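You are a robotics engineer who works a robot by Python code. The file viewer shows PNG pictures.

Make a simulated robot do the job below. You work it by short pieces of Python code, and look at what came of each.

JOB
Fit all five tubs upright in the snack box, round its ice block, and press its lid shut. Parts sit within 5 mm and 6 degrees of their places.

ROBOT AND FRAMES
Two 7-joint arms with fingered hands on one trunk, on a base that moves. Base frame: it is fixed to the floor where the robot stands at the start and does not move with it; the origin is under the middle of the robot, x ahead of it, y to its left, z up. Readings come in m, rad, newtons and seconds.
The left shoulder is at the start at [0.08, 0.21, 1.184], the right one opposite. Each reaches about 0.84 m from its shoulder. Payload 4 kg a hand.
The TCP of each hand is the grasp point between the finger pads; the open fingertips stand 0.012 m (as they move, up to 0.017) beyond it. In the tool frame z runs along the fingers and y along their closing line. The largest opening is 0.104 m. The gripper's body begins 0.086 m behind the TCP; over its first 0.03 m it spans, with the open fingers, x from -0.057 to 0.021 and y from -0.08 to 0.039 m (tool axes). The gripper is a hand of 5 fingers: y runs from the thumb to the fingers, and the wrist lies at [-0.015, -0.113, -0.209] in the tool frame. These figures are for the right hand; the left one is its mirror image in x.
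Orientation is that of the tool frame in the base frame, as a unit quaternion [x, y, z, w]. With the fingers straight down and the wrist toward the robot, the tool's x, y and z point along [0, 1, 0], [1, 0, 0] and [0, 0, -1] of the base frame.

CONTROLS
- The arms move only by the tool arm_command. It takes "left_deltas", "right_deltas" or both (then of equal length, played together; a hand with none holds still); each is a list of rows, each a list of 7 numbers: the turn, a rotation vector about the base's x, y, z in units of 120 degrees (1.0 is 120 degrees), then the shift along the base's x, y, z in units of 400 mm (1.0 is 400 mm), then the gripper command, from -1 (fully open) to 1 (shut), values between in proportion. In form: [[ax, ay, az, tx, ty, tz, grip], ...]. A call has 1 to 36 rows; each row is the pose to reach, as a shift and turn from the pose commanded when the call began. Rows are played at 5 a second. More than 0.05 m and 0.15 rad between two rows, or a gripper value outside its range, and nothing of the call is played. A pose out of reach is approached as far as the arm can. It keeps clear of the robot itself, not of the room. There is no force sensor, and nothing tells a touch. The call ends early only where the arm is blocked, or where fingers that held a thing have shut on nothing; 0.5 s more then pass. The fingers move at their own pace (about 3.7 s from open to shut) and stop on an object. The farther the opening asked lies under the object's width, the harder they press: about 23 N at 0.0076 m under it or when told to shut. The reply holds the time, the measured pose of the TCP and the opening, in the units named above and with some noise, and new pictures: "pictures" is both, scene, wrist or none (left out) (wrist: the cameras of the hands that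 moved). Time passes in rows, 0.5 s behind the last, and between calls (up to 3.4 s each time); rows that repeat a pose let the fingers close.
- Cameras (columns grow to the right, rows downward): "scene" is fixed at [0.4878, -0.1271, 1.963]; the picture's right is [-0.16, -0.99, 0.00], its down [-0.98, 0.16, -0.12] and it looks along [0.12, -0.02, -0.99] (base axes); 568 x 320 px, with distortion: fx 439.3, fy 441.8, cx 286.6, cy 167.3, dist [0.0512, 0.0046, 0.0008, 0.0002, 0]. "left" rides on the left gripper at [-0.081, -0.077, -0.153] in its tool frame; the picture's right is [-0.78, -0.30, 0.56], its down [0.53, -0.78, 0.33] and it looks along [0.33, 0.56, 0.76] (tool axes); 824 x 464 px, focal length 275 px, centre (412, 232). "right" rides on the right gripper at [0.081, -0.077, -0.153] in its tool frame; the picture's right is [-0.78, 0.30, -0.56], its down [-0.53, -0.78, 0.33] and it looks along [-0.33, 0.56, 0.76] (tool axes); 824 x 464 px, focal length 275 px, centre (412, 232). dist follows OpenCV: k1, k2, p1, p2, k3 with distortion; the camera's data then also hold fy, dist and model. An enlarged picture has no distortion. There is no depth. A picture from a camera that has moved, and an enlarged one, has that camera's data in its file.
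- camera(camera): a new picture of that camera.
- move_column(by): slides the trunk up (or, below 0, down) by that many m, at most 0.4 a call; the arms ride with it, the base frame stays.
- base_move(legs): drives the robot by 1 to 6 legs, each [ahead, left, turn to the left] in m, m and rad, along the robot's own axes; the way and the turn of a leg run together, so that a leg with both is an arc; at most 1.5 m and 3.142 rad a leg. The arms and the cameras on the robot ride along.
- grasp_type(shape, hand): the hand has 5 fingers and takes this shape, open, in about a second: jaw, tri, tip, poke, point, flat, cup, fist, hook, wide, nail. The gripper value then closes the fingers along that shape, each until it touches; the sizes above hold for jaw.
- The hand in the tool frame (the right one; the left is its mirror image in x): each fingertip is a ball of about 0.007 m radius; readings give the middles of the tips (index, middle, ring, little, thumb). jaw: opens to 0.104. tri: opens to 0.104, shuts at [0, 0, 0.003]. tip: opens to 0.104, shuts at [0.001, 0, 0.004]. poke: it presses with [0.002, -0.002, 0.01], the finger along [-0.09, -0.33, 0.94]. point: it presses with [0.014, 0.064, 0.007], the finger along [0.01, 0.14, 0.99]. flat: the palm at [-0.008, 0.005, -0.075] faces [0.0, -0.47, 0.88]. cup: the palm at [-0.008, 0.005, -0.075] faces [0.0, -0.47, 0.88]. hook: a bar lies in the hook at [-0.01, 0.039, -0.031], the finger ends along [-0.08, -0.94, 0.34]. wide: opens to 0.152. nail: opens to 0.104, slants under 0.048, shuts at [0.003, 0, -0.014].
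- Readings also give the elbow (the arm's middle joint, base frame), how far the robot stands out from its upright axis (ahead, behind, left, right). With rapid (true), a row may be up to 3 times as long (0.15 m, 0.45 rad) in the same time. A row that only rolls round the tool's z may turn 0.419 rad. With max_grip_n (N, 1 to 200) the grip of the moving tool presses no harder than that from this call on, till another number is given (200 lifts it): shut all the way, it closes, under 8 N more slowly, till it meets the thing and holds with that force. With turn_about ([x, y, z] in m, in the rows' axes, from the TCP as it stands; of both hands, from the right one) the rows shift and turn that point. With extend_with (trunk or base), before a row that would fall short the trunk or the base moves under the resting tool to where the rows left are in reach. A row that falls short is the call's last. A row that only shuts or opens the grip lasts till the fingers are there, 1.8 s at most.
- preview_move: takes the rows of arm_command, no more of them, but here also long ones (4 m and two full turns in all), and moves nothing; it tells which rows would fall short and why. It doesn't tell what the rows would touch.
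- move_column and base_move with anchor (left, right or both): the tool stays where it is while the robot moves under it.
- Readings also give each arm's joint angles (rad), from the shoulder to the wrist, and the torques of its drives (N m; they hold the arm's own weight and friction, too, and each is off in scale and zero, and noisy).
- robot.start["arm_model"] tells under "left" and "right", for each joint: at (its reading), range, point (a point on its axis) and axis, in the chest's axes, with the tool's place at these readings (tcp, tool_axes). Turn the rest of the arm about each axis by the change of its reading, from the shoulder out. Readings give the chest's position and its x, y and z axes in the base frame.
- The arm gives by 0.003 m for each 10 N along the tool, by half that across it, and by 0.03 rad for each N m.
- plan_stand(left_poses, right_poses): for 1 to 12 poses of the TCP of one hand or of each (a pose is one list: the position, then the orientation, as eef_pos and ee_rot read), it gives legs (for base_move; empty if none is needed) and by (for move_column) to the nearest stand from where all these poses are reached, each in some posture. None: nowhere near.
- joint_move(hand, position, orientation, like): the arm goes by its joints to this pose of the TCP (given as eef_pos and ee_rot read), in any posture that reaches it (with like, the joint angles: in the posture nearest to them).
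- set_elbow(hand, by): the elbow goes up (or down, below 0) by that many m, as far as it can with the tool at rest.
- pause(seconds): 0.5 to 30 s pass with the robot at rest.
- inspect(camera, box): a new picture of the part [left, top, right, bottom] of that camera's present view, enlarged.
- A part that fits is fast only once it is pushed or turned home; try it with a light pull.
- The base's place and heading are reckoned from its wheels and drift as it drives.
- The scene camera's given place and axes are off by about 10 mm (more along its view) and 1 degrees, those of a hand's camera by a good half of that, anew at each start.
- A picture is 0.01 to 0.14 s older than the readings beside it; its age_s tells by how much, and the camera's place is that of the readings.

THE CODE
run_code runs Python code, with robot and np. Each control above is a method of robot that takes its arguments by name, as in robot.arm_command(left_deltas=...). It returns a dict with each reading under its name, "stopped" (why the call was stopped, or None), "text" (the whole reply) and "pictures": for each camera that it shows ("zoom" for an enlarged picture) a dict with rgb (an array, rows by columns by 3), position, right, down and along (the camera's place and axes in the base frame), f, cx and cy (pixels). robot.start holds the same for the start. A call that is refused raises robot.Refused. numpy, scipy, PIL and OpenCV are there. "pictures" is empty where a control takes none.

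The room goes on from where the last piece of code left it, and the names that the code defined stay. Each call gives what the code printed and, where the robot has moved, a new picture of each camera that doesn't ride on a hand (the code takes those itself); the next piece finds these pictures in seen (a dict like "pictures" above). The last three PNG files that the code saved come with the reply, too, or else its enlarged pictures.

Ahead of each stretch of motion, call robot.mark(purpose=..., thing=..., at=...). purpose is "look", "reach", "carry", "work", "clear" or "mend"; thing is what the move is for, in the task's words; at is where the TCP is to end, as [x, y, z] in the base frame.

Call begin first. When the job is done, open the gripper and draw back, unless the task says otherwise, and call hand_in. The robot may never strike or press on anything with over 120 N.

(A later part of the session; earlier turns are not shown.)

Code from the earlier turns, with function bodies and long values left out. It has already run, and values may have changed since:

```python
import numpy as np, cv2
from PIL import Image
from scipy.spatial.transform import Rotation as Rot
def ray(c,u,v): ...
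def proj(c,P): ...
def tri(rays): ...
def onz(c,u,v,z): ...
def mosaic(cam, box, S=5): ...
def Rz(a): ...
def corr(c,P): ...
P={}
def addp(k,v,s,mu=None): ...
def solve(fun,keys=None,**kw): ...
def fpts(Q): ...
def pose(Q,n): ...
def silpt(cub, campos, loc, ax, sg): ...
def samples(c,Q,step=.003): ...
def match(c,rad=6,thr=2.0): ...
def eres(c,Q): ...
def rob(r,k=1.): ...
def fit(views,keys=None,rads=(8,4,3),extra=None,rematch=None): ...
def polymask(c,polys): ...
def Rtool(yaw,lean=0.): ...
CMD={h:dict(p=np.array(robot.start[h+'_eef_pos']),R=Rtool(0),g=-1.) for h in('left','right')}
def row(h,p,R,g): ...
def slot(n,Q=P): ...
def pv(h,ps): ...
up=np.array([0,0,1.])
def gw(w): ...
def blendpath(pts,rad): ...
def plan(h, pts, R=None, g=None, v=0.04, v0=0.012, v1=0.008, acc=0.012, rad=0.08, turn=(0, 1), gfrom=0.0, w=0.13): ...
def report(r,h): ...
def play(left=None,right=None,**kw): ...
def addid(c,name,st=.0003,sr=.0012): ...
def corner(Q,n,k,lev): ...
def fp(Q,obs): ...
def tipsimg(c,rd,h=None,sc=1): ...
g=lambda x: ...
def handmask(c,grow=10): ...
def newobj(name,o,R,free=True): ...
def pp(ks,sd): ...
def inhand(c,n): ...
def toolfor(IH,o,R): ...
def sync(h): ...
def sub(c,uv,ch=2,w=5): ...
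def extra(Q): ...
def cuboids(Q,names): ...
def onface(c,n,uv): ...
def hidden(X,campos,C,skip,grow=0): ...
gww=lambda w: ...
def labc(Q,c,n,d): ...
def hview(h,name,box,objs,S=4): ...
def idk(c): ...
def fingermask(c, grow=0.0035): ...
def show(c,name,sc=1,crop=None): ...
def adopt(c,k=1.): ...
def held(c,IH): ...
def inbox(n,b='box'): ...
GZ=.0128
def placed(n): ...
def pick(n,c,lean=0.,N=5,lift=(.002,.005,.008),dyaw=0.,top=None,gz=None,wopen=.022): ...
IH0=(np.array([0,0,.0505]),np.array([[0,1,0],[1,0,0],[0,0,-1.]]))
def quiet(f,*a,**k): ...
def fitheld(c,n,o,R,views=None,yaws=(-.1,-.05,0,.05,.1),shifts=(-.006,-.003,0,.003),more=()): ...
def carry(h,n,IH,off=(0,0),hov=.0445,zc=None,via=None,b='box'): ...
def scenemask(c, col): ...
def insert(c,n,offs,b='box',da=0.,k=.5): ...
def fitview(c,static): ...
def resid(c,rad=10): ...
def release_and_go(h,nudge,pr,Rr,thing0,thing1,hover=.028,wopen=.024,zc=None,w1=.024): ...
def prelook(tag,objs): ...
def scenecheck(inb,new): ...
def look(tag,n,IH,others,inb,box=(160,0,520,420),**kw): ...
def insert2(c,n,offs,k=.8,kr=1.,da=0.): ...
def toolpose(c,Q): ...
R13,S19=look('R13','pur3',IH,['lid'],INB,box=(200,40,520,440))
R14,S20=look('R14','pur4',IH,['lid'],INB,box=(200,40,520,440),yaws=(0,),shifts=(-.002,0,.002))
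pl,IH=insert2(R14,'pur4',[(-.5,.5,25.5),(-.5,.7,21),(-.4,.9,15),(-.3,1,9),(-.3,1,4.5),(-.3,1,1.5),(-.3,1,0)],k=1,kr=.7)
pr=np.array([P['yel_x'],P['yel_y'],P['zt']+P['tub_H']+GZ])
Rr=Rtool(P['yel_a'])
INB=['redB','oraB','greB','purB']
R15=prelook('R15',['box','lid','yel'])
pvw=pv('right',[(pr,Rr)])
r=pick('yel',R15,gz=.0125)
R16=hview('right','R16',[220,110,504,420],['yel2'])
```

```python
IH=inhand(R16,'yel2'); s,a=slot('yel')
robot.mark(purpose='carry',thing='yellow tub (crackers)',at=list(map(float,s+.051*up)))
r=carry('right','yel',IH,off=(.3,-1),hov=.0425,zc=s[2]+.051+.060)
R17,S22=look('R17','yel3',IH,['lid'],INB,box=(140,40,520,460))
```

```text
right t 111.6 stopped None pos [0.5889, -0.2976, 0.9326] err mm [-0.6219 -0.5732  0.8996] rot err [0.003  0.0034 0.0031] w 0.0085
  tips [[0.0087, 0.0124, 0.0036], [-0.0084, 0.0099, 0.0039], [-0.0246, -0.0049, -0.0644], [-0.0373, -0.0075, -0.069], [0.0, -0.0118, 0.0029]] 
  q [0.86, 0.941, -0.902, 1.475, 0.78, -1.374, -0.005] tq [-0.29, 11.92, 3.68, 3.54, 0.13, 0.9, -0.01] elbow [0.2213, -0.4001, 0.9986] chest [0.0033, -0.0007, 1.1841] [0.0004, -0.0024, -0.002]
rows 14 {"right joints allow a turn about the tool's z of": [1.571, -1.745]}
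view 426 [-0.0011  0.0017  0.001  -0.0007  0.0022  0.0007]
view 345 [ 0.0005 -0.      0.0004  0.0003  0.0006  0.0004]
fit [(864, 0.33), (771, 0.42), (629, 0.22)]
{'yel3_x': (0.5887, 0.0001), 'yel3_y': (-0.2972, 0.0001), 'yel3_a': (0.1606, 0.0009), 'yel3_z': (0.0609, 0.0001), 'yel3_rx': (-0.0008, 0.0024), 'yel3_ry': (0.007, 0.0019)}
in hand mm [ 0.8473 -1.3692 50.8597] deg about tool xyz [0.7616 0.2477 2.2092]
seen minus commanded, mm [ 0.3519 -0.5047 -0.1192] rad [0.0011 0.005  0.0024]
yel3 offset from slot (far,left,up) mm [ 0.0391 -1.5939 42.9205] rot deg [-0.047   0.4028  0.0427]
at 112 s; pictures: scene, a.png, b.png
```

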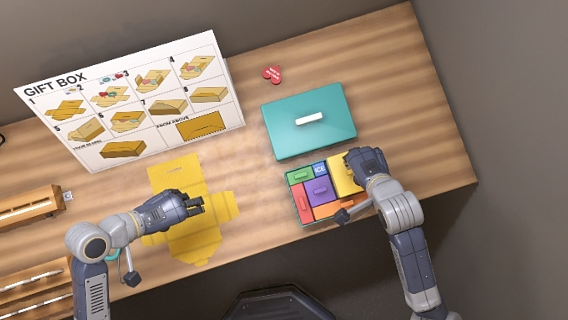

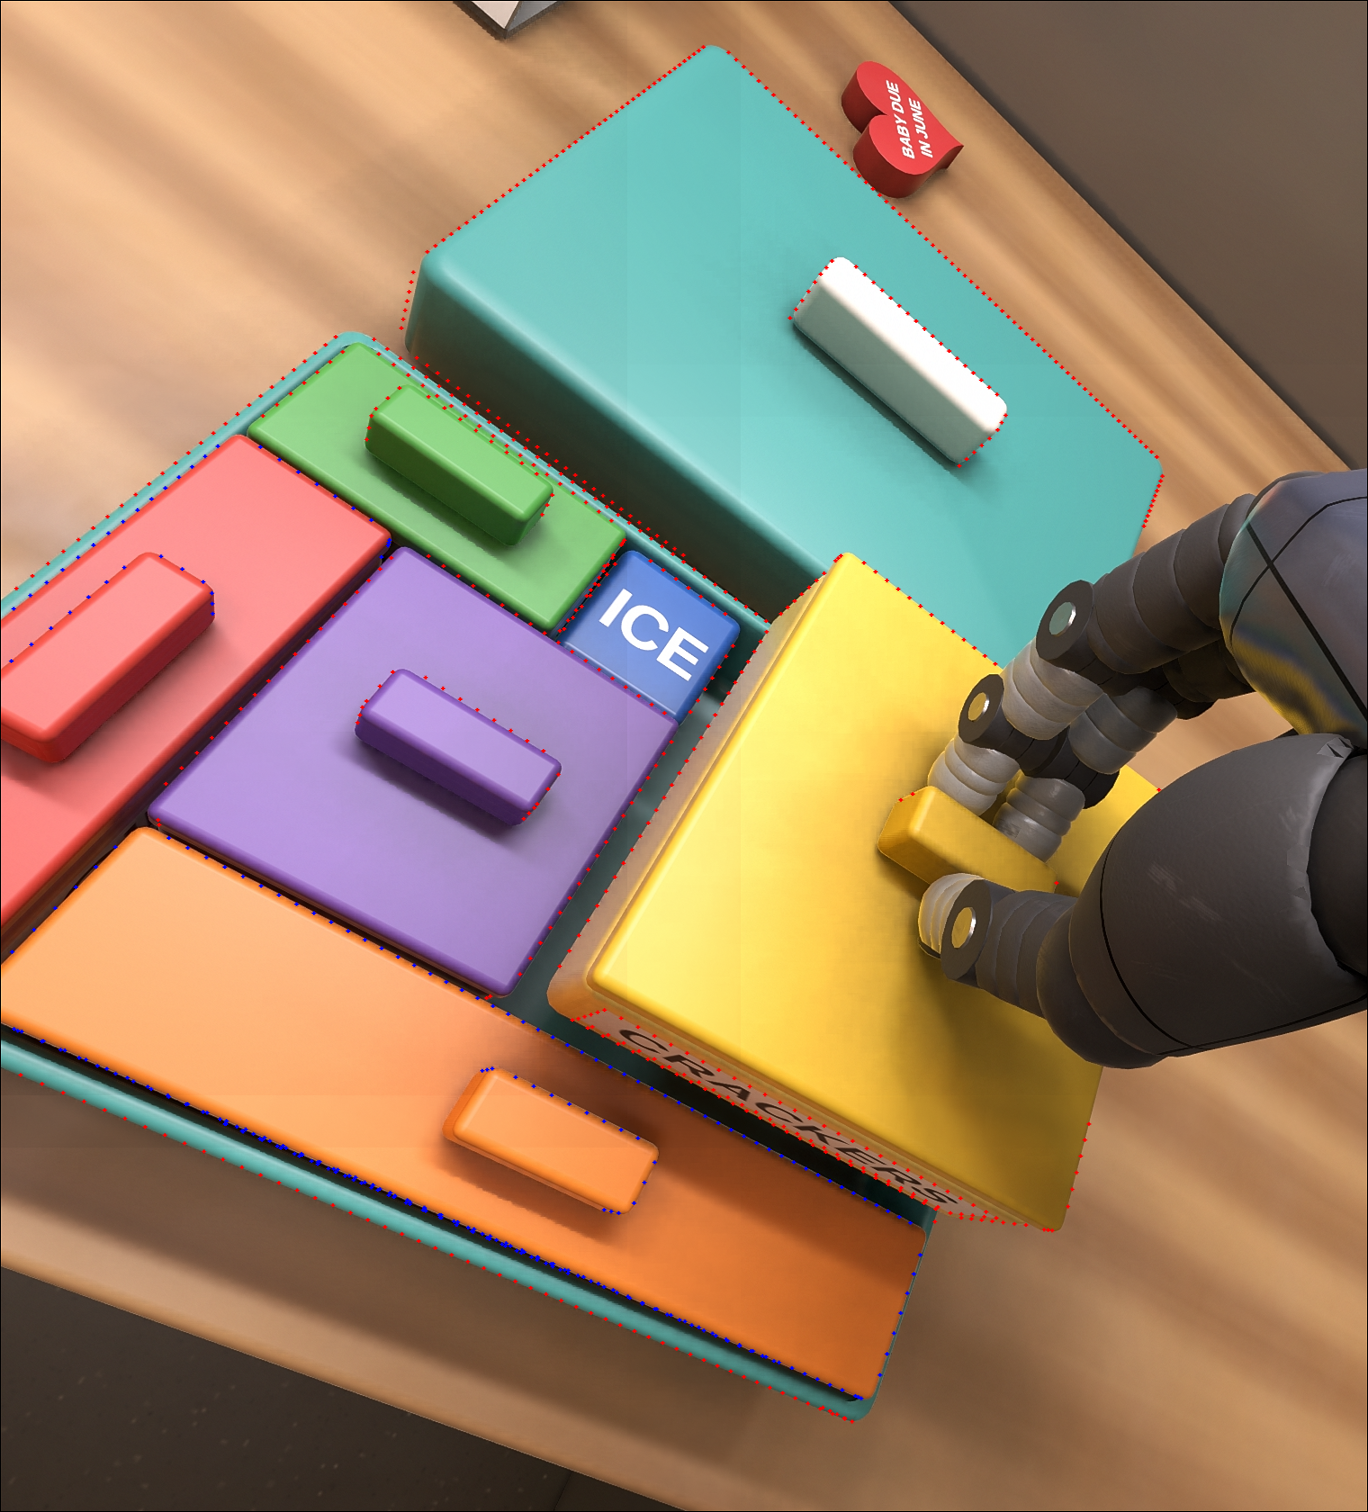

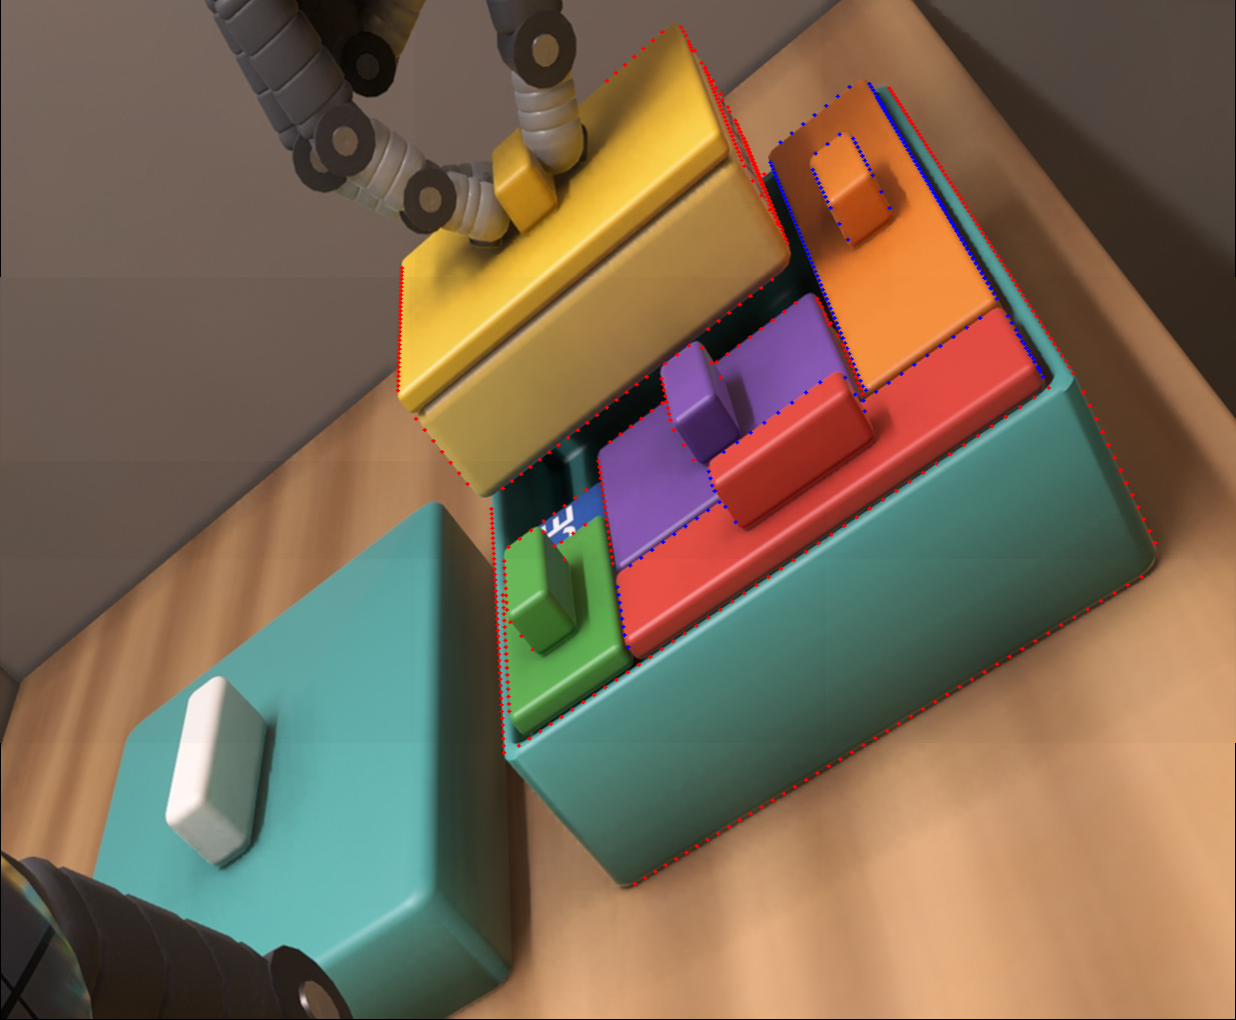

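```python
pl,IH=insert2(R17,'yel3',[(-.1,-.8,42),(-.2,-.2,40.3),(-.3,-.15,38),(-.5,-.15,35.5),(-.6,-.15,33.3),(-.6,-.15,31.2),(-.6,-.15,29),(-.6,-.15,27.5)],k=1)
r=play(right=pl)
R18,S23=look('R18','yel4',IH,['lid'],INB,box=(140,40,520,460),yaws=(0,),shifts=(-.002,0,.002))
```

```text
seen minus commanded, mm [ 0.3519 -0.5047 -0.1192] rad [0.0011 0.005  0.0024]
right t 113.6 stopped None pos [0.588, -0.296, 0.9156] err mm [-0.6663  0.3065 -0.5666] rot err [-0.0052 -0.0011  0.0013] w 0.0082
  tips [[0.0087, 0.0124, 0.0036], [-0.0084, 0.0099, 0.0039], [-0.0246, -0.0049, -0.0644], [-0.0373, -0.0075, -0.069], [0.0, -0.0118, 0.0029]] 
  q [0.871, 0.899, -0.916, 1.48, 0.754, -1.34, -0.017] tq [0.0, 11.25, 3.71, 3.73, 0.12, 0.97, -0.06] elbow [0.2128, -0.3959, 0.9841] chest [0.0033, -0.0007, 1.1841] [0.0004, -0.0024, -0.002]
rows 8 {"right joints allow a turn about the tool's z of": [1.571, -1.745]}
view 377 [ 0.0005 -0.0003  0.0001  0.0011  0.0009  0.0013]
view 330 [ 0.0006  0.0001  0.0003  0.0003  0.0007 -0.0002]
fit [(851, 0.39), (718, 0.41), (637, 0.24)]
{'yel4_x': (0.5883, 0.0001), 'yel4_y': (-0.2955, 0.0001), 'yel4_a': (0.1522, 0.001), 'yel4_z': (0.0456, 0.0001), 'yel4_rx': (-0.0036, 0.0031), 'yel4_ry': (-0.0107, 0.0022)}
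in hand mm [ 0.9537 -0.8532 50.9793] deg about tool xyz [0.176  0.202  2.6902]
seen minus commanded, mm [-0.0754  0.2459  0.1848] rad [-0.0029 -0.0009  0.0008]
yel4 offset from slot (far,left,up) mm [-0.1001  0.0745 27.5695] rot deg [-0.206  -0.6133 -0.4339]
at 114 s; pictures: scene, a.png, b.png
```

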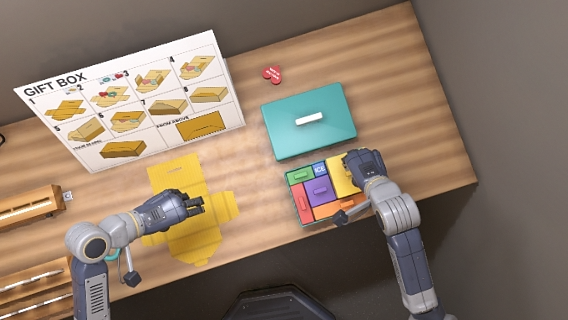

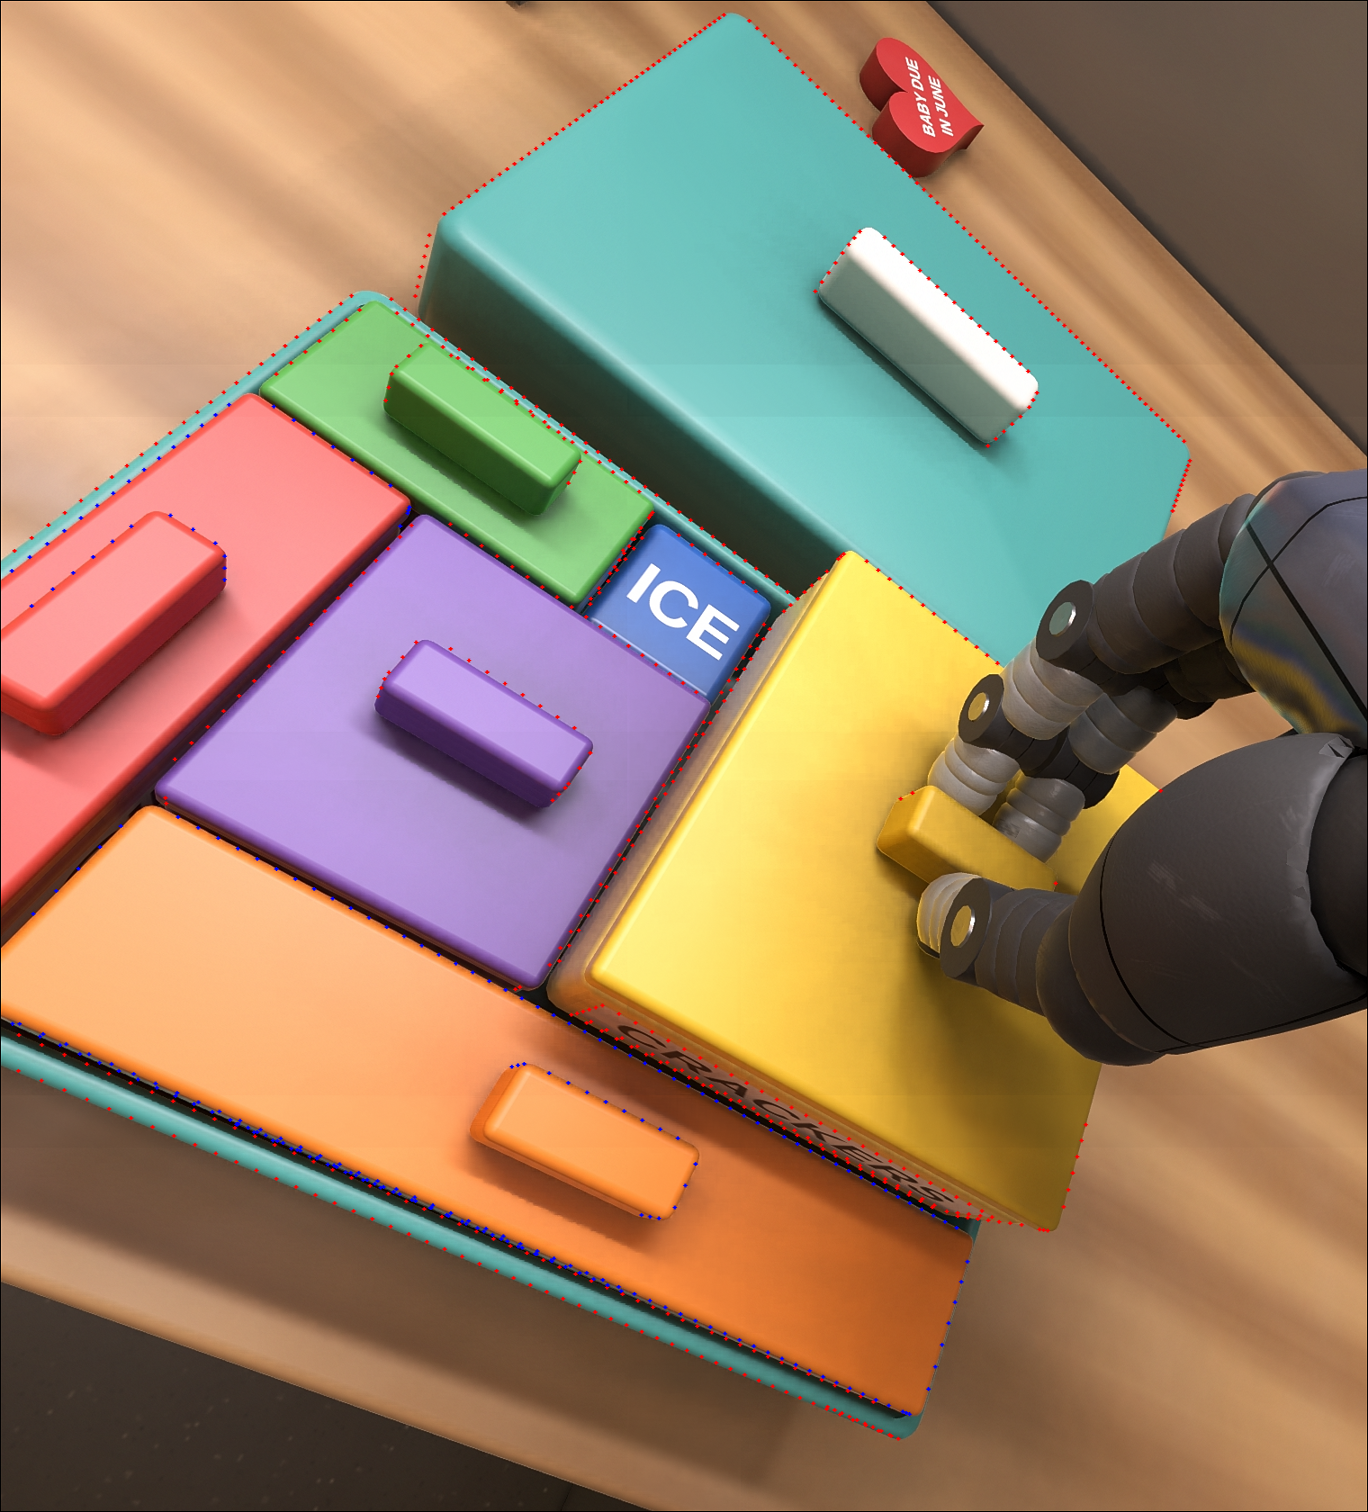

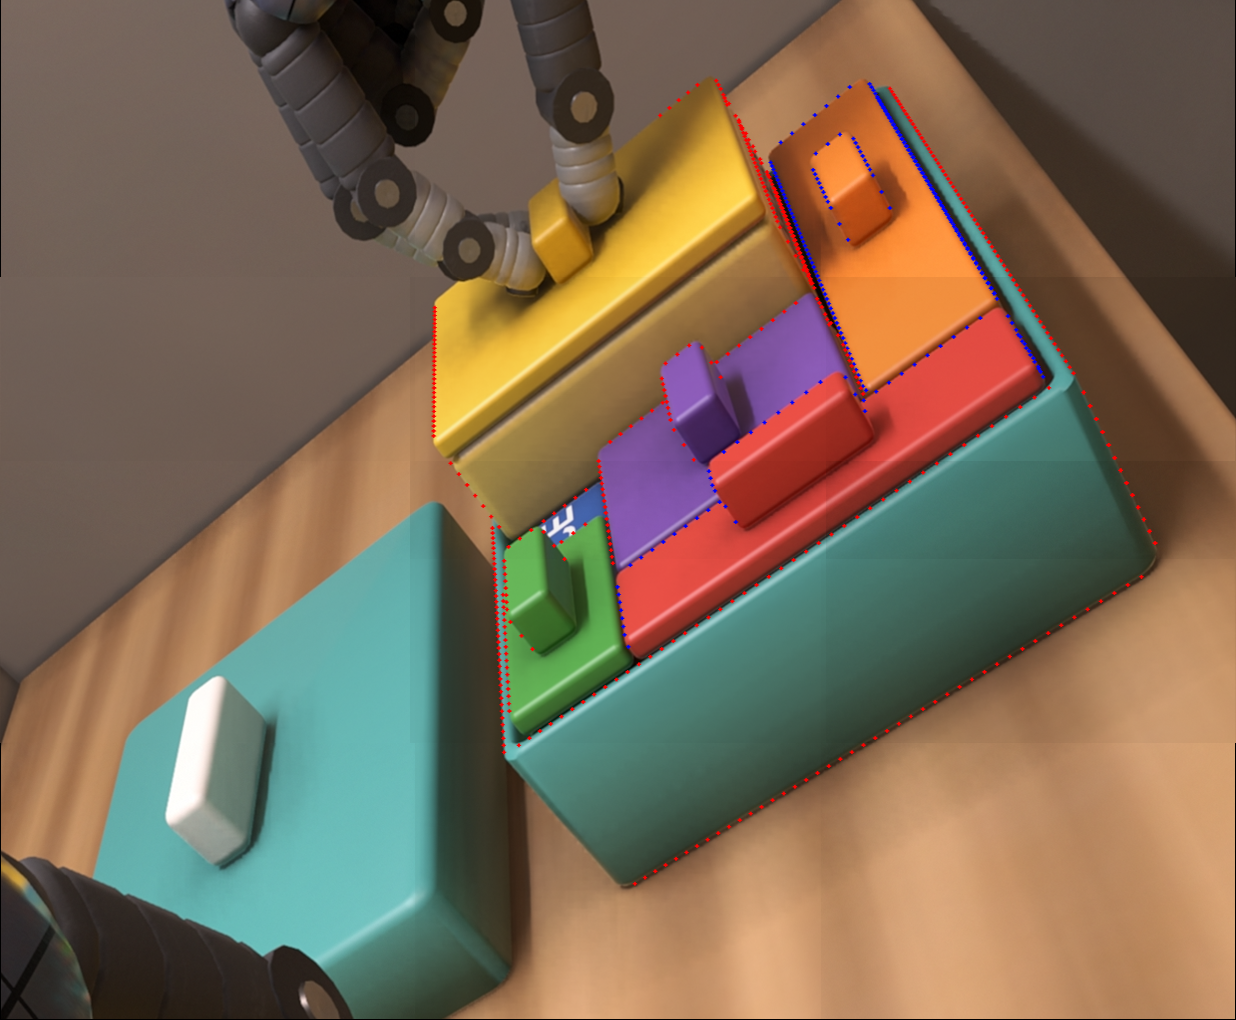

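```python
pl,IH=insert2(R18,'yel4',[(-.2,0,25),(-.2,0,20.5),(-.2,0,15),(-.2,0,9),(-.2,0,4.5),(-.2,0,1.5),(-.2,0,0)],k=1,kr=.6)
r=play(right=pl); assert r['stopped'] is None and abs(r['right_eef_pos'][2]-CMD['right']['p'][2])<.0025
GL=.0145
pr=np.array([P['lid_x'],P['lid_y'],P['zt']+P['lid_H']+GL]); Rr=Rtool(P['lid_a'])
r=release_and_go('right',(0,0,-.2),pr,Rr,'yellow tub (crackers)','lid of the snack box',hover=.031,w1=.03,zc=.93)
INB=['redB','oraB','greB','purB','yelB']; placed('yelB')
R19=hview('right','R19',[100,0,600,464],['box','lid']+INB,3); fingermask(R19,.002); fitview(R19,['box','lid']); adopt(R19,0); show(R19,'a',.9)
LB=hview('left','L21',[330,30,536,200],['box']+INB,6); fingermask(LB); fitview(LB,['box']+INB[:-1])
S24=mosaic('scene',[250,135,400,245],6); S24['objs']=['box']+INB; scenemask(S24,None)
ks=[n+'_'+k for n in INB for k in 'xyaz']
fit([R19,LB,S24],ks+idk(R19)+idk(LB),rads=(5,3))
for n in INB: inbox(n)
Image.fromarray(LB['rgb']).save('b.png'); show(S24,'c',1.4)
```

```text
seen minus commanded, mm [-0.0754  0.2459  0.1848] rad [-0.0029 -0.0009  0.0008]
right t 115.4 stopped None pos [0.5871, -0.2972, 0.8894] err mm [-1.7475 -0.9954  0.6217] rot err [-0.0033 -0.0068 -0.004 ] w 0.0081
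  tips [[0.0087, 0.0124, 0.0036], [-0.0084, 0.0099, 0.0039], [-0.0246, -0.0049, -0.0644], [-0.0373, -0.0075, -0.069], [0.0, -0.0118, 0.0029]] 
  q [0.894, 0.853, -0.96, 1.461, 0.735, -1.276, -0.037] tq [-0.01, 11.24, 3.19, 4.22, 0.21, 0.8, 0.11] elbow [0.2045, -0.3887, 0.9788] chest [0.0039, -0.0003, 1.1831] [0.0004, -0.0024, -0.002]
rows 7 {"right joints allow a turn about the tool's z of": [2.793, -1.745]}
right t 117.1 stopped None pos [0.5871, -0.2974, 0.8897] err mm [-1.7475 -1.1954  1.1217] rot err [-0.0033 -0.0068 -0.004 ] w 0.0237
  tips [[0.0085, 0.0187, 0.0039], [-0.0083, 0.0185, 0.004], [-0.0252, -0.0057, -0.0586], [-0.037, -0.0076, -0.0635], [-0.0002, -0.0193, 0.0025]] 
  q [0.894, 0.853, -0.958, 1.461, 0.737, -1.276, -0.037] tq [-0.12, 10.43, 2.82, 4.02, 0.11, 0.8, 0.01] elbow [0.2045, -0.3887, 0.9788] chest [0.0038, -0.0002, 1.1832] [0.0004, -0.0024, -0.002]
rows 2 {"right joints allow a turn about the tool's z of": [2.793, -1.745]}
right t 119.6 stopped None pos [0.7407, -0.2159, 0.9025] err mm [-0.2714  0.1691  0.9488] rot err [ 0.0028  0.0002 -0.0009] w 0.0286
  tips [[0.0088, 0.0218, 0.0045], [-0.0081, 0.0209, 0.0038], [-0.0255, -0.0074, -0.0557], [-0.0372, -0.0079, -0.062], [0.0006, -0.0236, 0.0027]] 
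  q [0.321, 1.211, -0.848, 0.674, 0.77, -1.031, 0.03] tq [-0.66, 16.11, 2.13, 3.61, 0.02, 0.88, 0.0] elbow [0.3358, -0.3087, 1.0611] chest [0.0035, 0.0001, 1.1837] [0.0004, -0.0024, -0.002]
rows 10 {"right joints allow a turn about the tool's z of": [1.047, -0.524]}
view 200 [ 0.0006  0.0008  0.0001  0.0021 -0.0014  0.0012]
seen minus commanded, mm [0.5201 0.0691 0.3439] rad [0.0061 0.0003 0.0005]
view 385 [0.0005 0.     0.0002 0.0003 0.0006 0.0003]
fit [(248, 0.3), (664, 0.3), (698, 0.26)]
redB offset from slot (far,left,up) mm [-0.0822  0.9433  0.1846] rot deg [ 0.      0.     -0.1899]
oraB offset from slot (far,left,up) mm [-0.5559 -0.3562  0.6166] rot deg [ 0.      0.     -0.2745]
greB offset from slot (far,left,up) mm [-1.1386 -0.0194 -0.0129] rot deg [0.     0.     0.0945]
purB offset from slot (far,left,up) mm [-0.396   0.4436  0.2413] rot deg [0.     0.     0.4133]
yelB offset from slot (far,left,up) mm [-1.2662 -0.0969  0.3809] rot deg [ 0.     0.    -0.339]
at 120 s; pictures: scene, a.png, b.png, c.png
```

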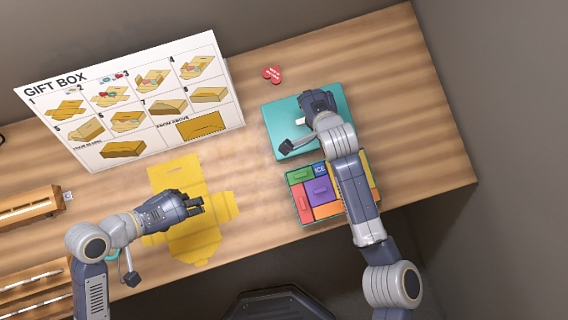

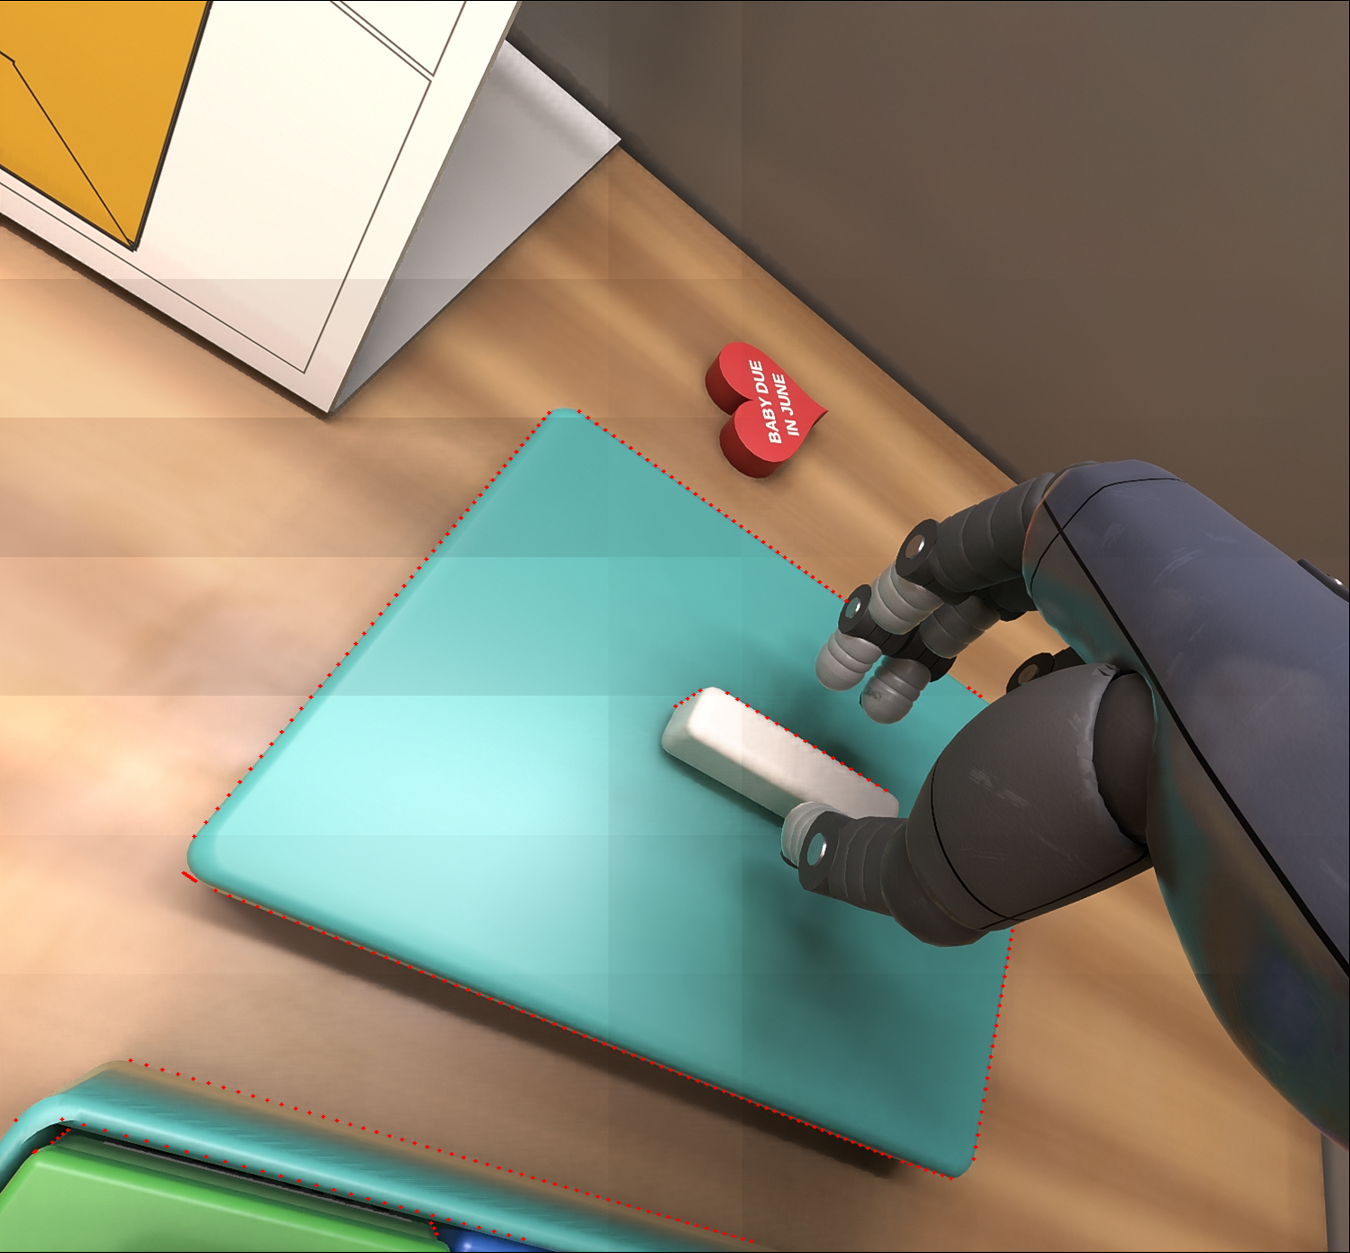

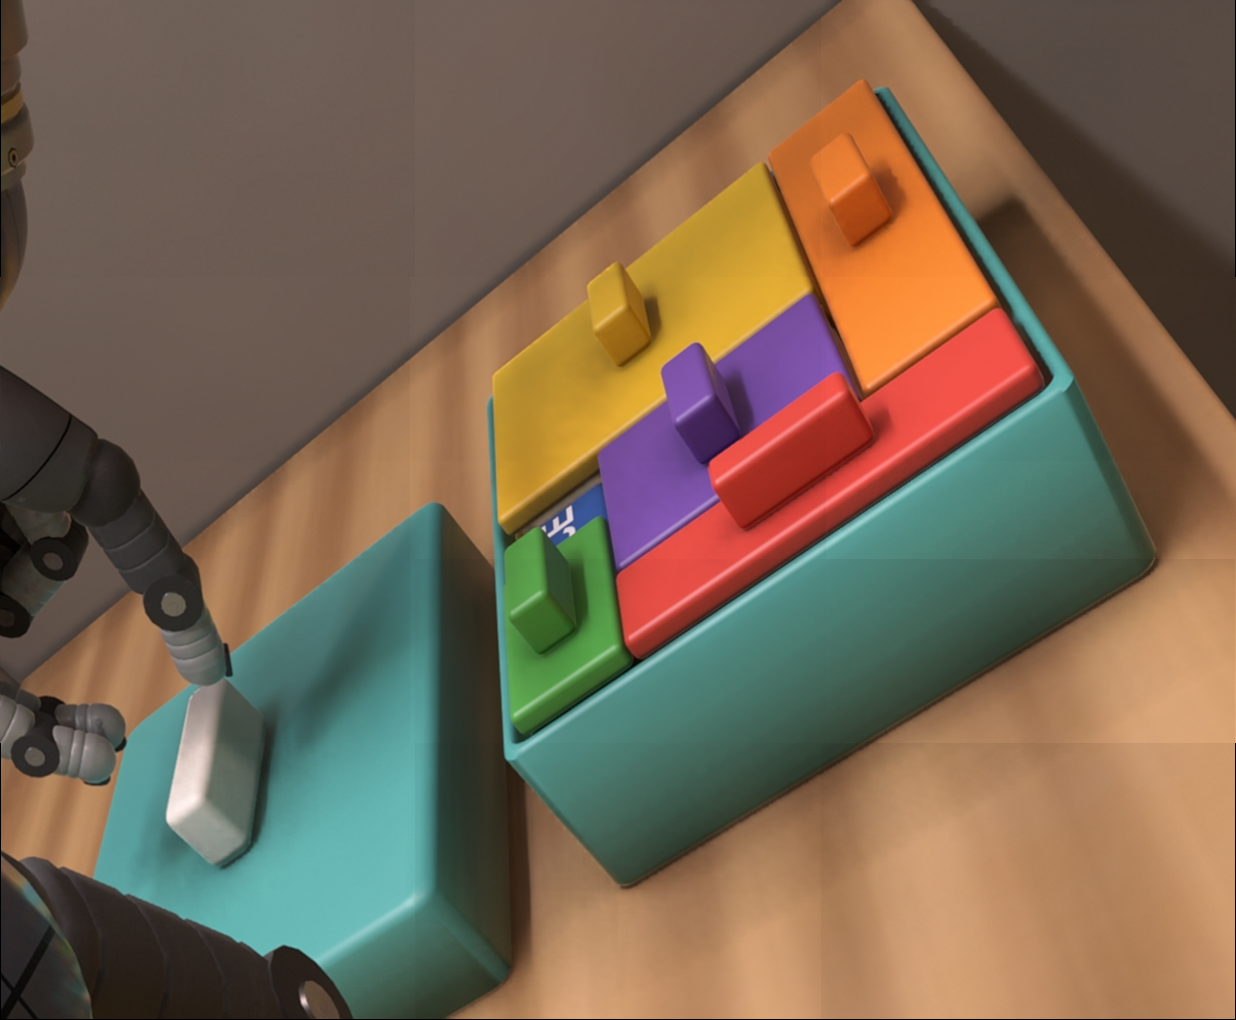

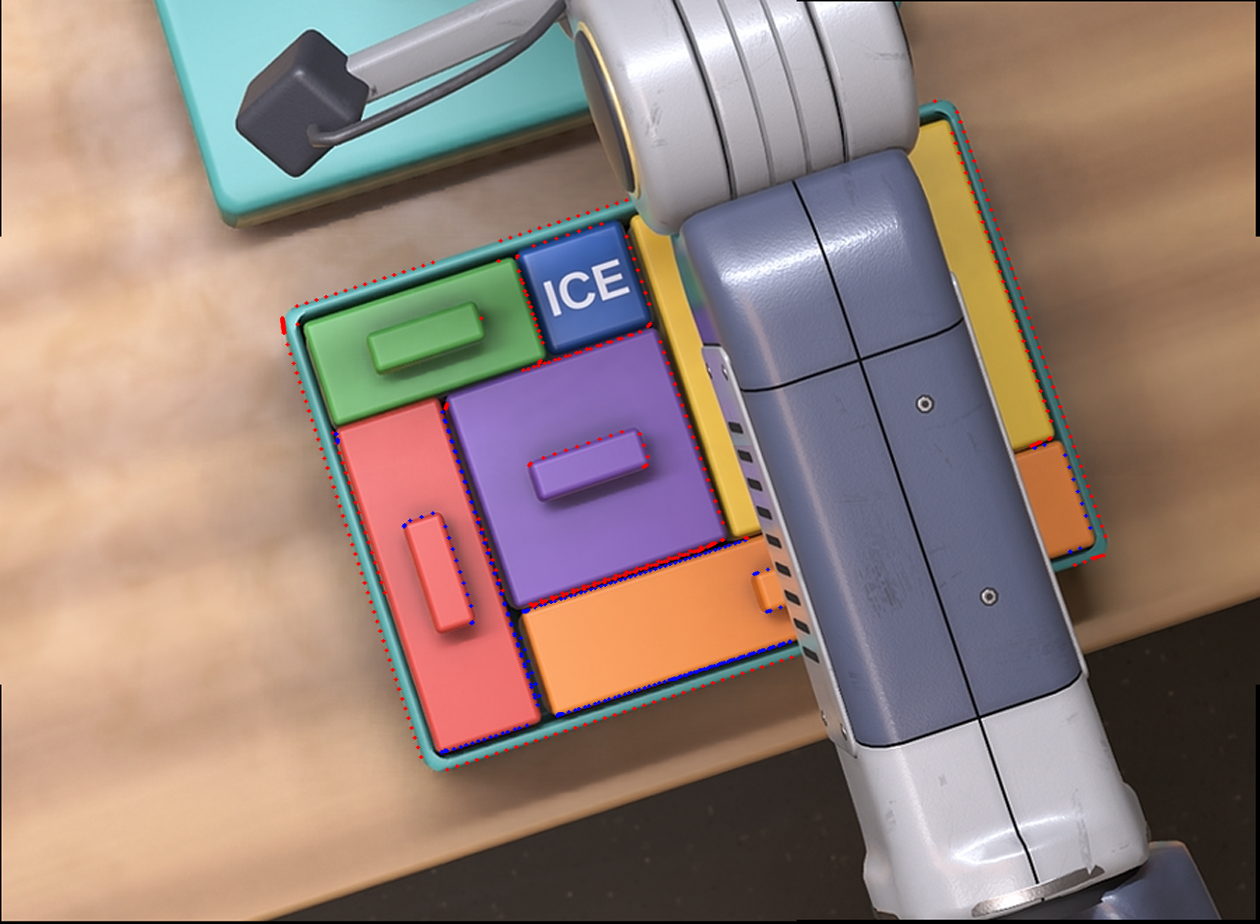

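```python
_samples=samples
def samples(c,Q,step=.003):
    out=[]
    for d in _samples(c,Q,step):
        if (d['k'][0][:3]=='lid' and d['k'][1]=='body') or (d['k'][0][:3]=='box' and d['k'][1] in 'FNLR'):
            ok=d['ax']!=2
            if not ok.any(): continue
            d={k:(v if k=='k' else v[ok]) for k,v in d.items()}
        out.append(d)
    return out
r=pick('lid',R19,top=P['lid_H'],gz=GL,wopen=.028,N=6)
R20=hview('right','R20',[100,0,600,464],['lid2'],3); fingermask(R20,.002)
o,Ro=pose(P,'lid')
fitheld(R20,'lid2',o+.007*up,Ro,yaws=(-.09,-.06,-.03,0,.03,.06,.09),shifts=(-.004,-.002,0,.002)); show(R20,'a',.9)
LB2=hview('left','L22',[300,30,536,240],['box','lid2'],5); fingermask(LB2); show(LB2,'b')
```

```text
seen minus commanded, mm [ 0.9071  0.3516 -0.0846] rad [ 0.0027  0.0008 -0.0011]
right t 123.7 stopped None pos [0.7408, -0.2173, 0.8786] err mm [-0.1714 -1.2309  0.0488] rot err [ 0.      0.     -0.0009] w 0.0116
  tips [[0.008, 0.0142, 0.0048], [-0.0086, 0.0129, 0.0038], [-0.0248, -0.0055, -0.0653], [-0.0376, -0.006, -0.0717], [0.0007, -0.0147, 0.0034]] 
  q [0.314, 1.176, -0.843, 0.653, 0.754, -0.988, 0.017] tq [-0.63, 16.86, 2.62, 4.24, 0.12, 0.83, -0.02] elbow [0.3328, -0.3088, 1.0568] chest [0.0038, -0.0, 1.1836] [0.0004, -0.0024, -0.002]
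rows 13 {"right joints allow a turn about the tool's z of": [1.047, -0.524]}
fit [(185, 0.06)]
{'lid2_x': (0.739, 0.0001), 'lid2_y': (-0.2171, 0.0), 'lid2_a': (0.1077, 0.0008), 'lid2_z': (0.0077, 0.0001), 'lid2_rx': (-0.0089, 0.0017), 'lid2_ry': (0.0232, 0.0022)}
in hand mm [-0.7351 -1.3463 51.0227] deg about tool xyz [ 1.2583 -0.7383  2.0623]
at 124 s; pictures: scene, a.png, b.png
```

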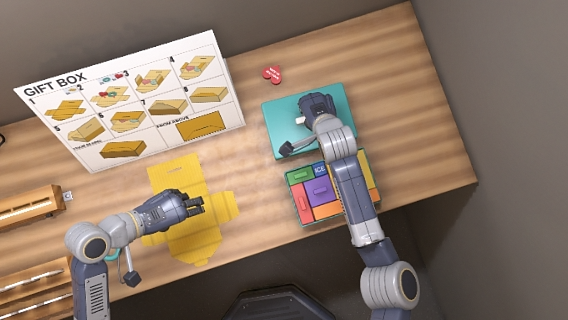

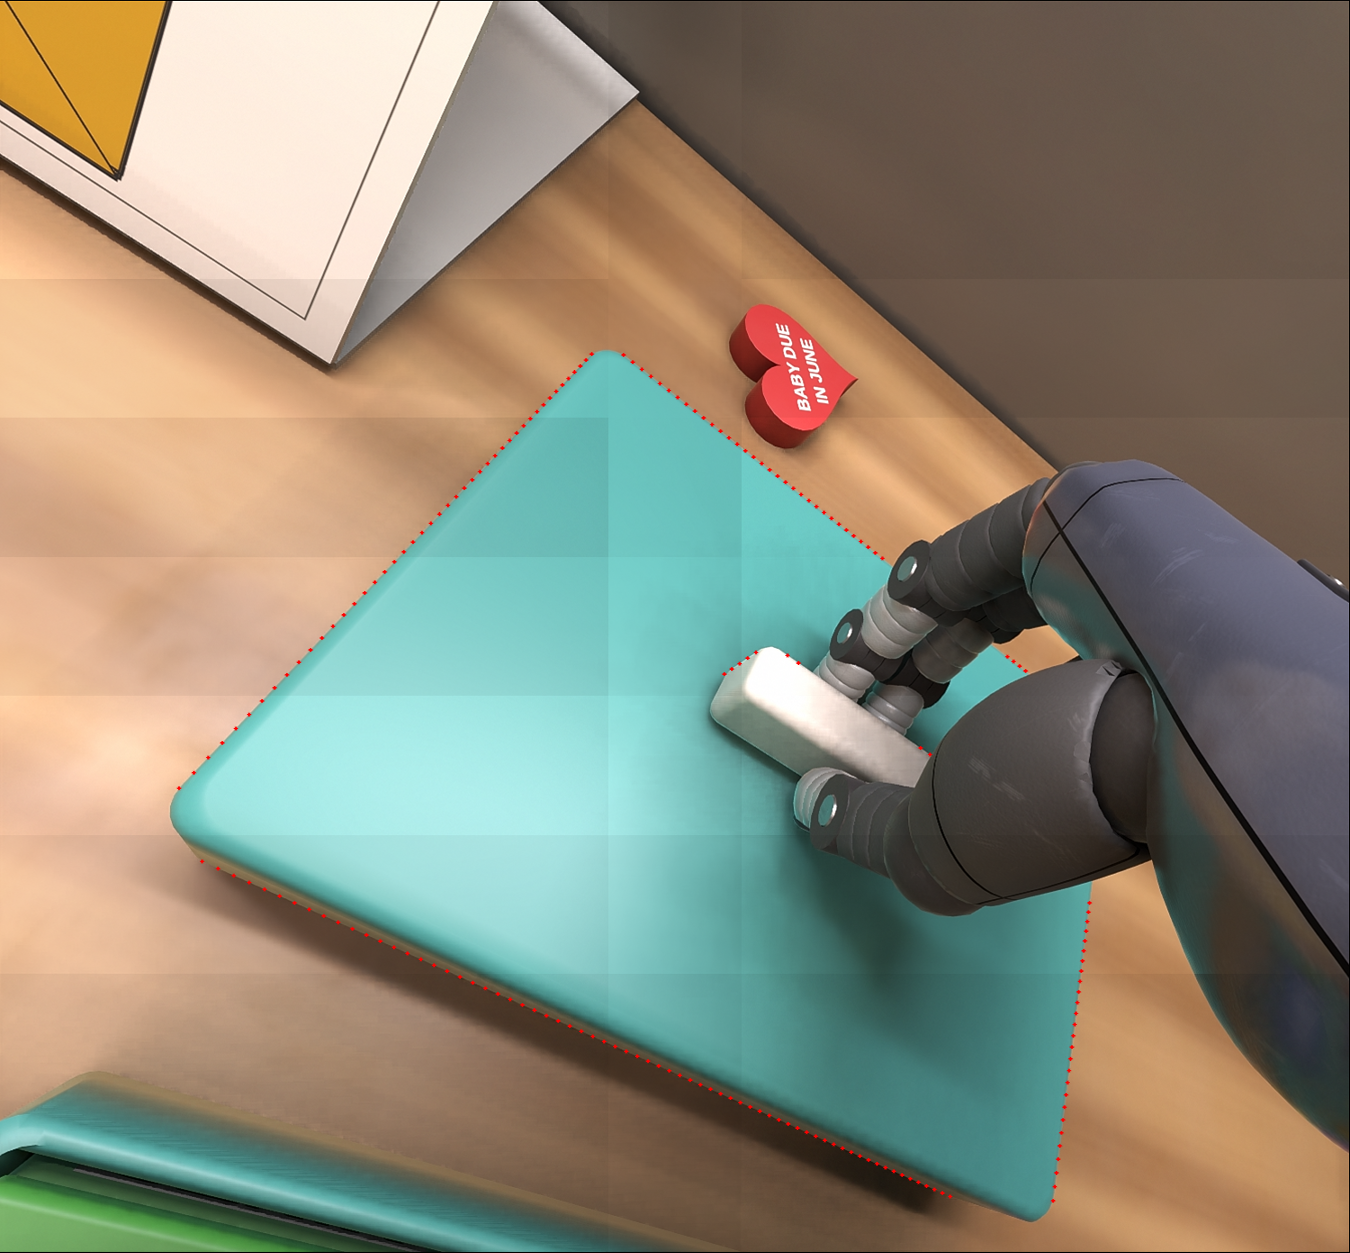

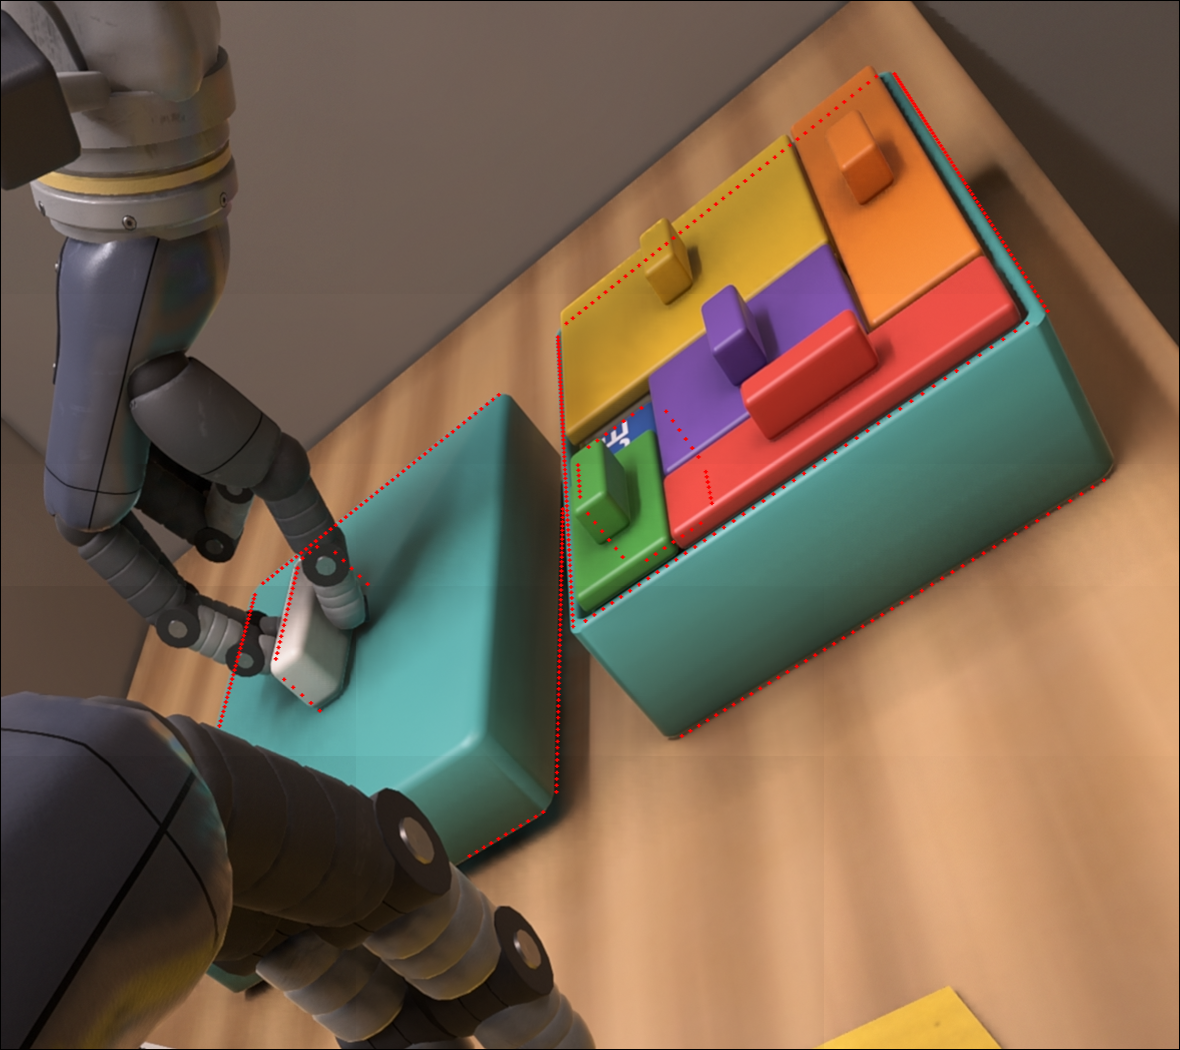

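```python
_slot=slot
def slot(n,Q=P):
    if n=='lid': return pose(Q,'box')[0],Q['box_a']
    return _slot(n,Q)
IH=inhand(R20,'lid2'); s,a=slot('lid')
robot.mark(purpose='carry',thing='lid of the snack box',at=list(map(float,s+(.04+.051)*up)))
ph,Rh=toolfor(IH,s+.060*up,Rz(a)); p0=CMD['right']['p']; zc=ph[2]+.024
pl=plan('right',[np.r_[p0[:2],zc],np.r_[ph[:2],zc],ph],Rh,1.,v=.022,v0=.005,v1=.003,acc=.004,rad=[.03,.014],turn=(.15,.85),w=.1)
pvw=robot.preview_move(right_deltas=[row('right',*q) for q in pl]); assert 'every row is in reach' in pvw
r=play(right=pl)
def looklid(tag,n,IH,o=None,**kw):
    c=hview('right',tag,[100,0,600,464],['box']+INB+[n],3); fingermask(c,.002)
    l=hview('left',tag+'L',[330,10,560,200],['box']+INB+[n],6); fingermask(l)
    for k1,k2 in zip(idk(l),idk(LB)): P[k1]=P[k2]
    S=mosaic('scene',[265,125,405,245],6); S['objs']=['box']+INB+[n]; scenemask(S,None)
    p,Rt=toolpose(c,P)
    m=l['mask'].astype(np.uint8); hp=np.array([[x,y,.011] for x in(-.02,.02) for y in(-.025,.023)]+[[x,y,z] for x in(-.06,.03) for y in(-.06,.07) for z in(-.05,-.15)])
    cv2.fillConvexPoly(m,cv2.convexHull(proj(corr(l,P),p+hp@Rt.T).astype(np.int32)),1); l['mask']=m>0
    ks=quiet(fitheld,c,n,*(o or held(c,IH)),**(kw or dict(yaws=(-.03,-.015,0,.015,.03),shifts=(-.002,0,.002))))
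    sd=fit([c,l,S],ks+idk(c)+idk(l),rads=(8,5,3,2.5)); pp(ks,sd); ih=inhand(c,n)
    print('in hand mm',ih[0]*1000,'deg',np.degrees(Rot.from_matrix(ih[1]@IH0[1].T).as_rotvec())); adopt(c,0); inbox(n)
    show(c,'a',.8); show(l,'b',1); show(S,'c',1.4); return c,l,S
R21,L23,S25=looklid('R21','lid3',IH)
```

```text
right t 127.1 stopped None pos [0.5608, -0.2464, 0.9301] err mm [-2.9235  1.4206 -0.7512] rot err [0.0038 0.     0.0012] w 0.0103
  tips [[0.0093, 0.0132, 0.0042], [-0.0094, 0.0133, 0.0047], [-0.025, -0.0041, -0.0654], [-0.0376, -0.006, -0.0717], [-0.0004, -0.014, 0.0033]] 
  q [0.862, 0.86, -0.956, 1.653, 0.712, -1.412, 0.136] tq [-0.11, 10.6, 3.2, 3.6, -0.06, 1.05, 0.0] elbow [0.2097, -0.3869, 0.9812] chest [0.0031, -0.0003, 1.1841] [0.0004, -0.0024, -0.002]
rows 16 {"right joints allow a turn about the tool's z of": [2.967, -2.269]}
fit [(195, 0.09), (291, 0.23), (192, 0.28)]
{'lid3_x': (0.5626, 0.0001), 'lid3_y': (-0.2474, 0.0001), 'lid3_a': (0.2183, 0.0006), 'lid3_z': (0.0594, 0.0002), 'lid3_rx': (0.0084, 0.0011), 'lid3_ry': (-0.0049, 0.0016)}
in hand mm [-0.8924 -1.2672 51.2301] deg [ 1.0749 -0.4563 -1.1551]
seen minus commanded, mm [-1.0462  0.4854 -0.3715] rad [ 0.0043 -0.0003  0.0023]
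lid3 offset from slot (far,left,up) mm [-0.8136  0.7103 59.4202] rot deg [ 0.4904 -0.2643  3.3483]
at 127 s; pictures: scene, a.png, b.png, c.png
```

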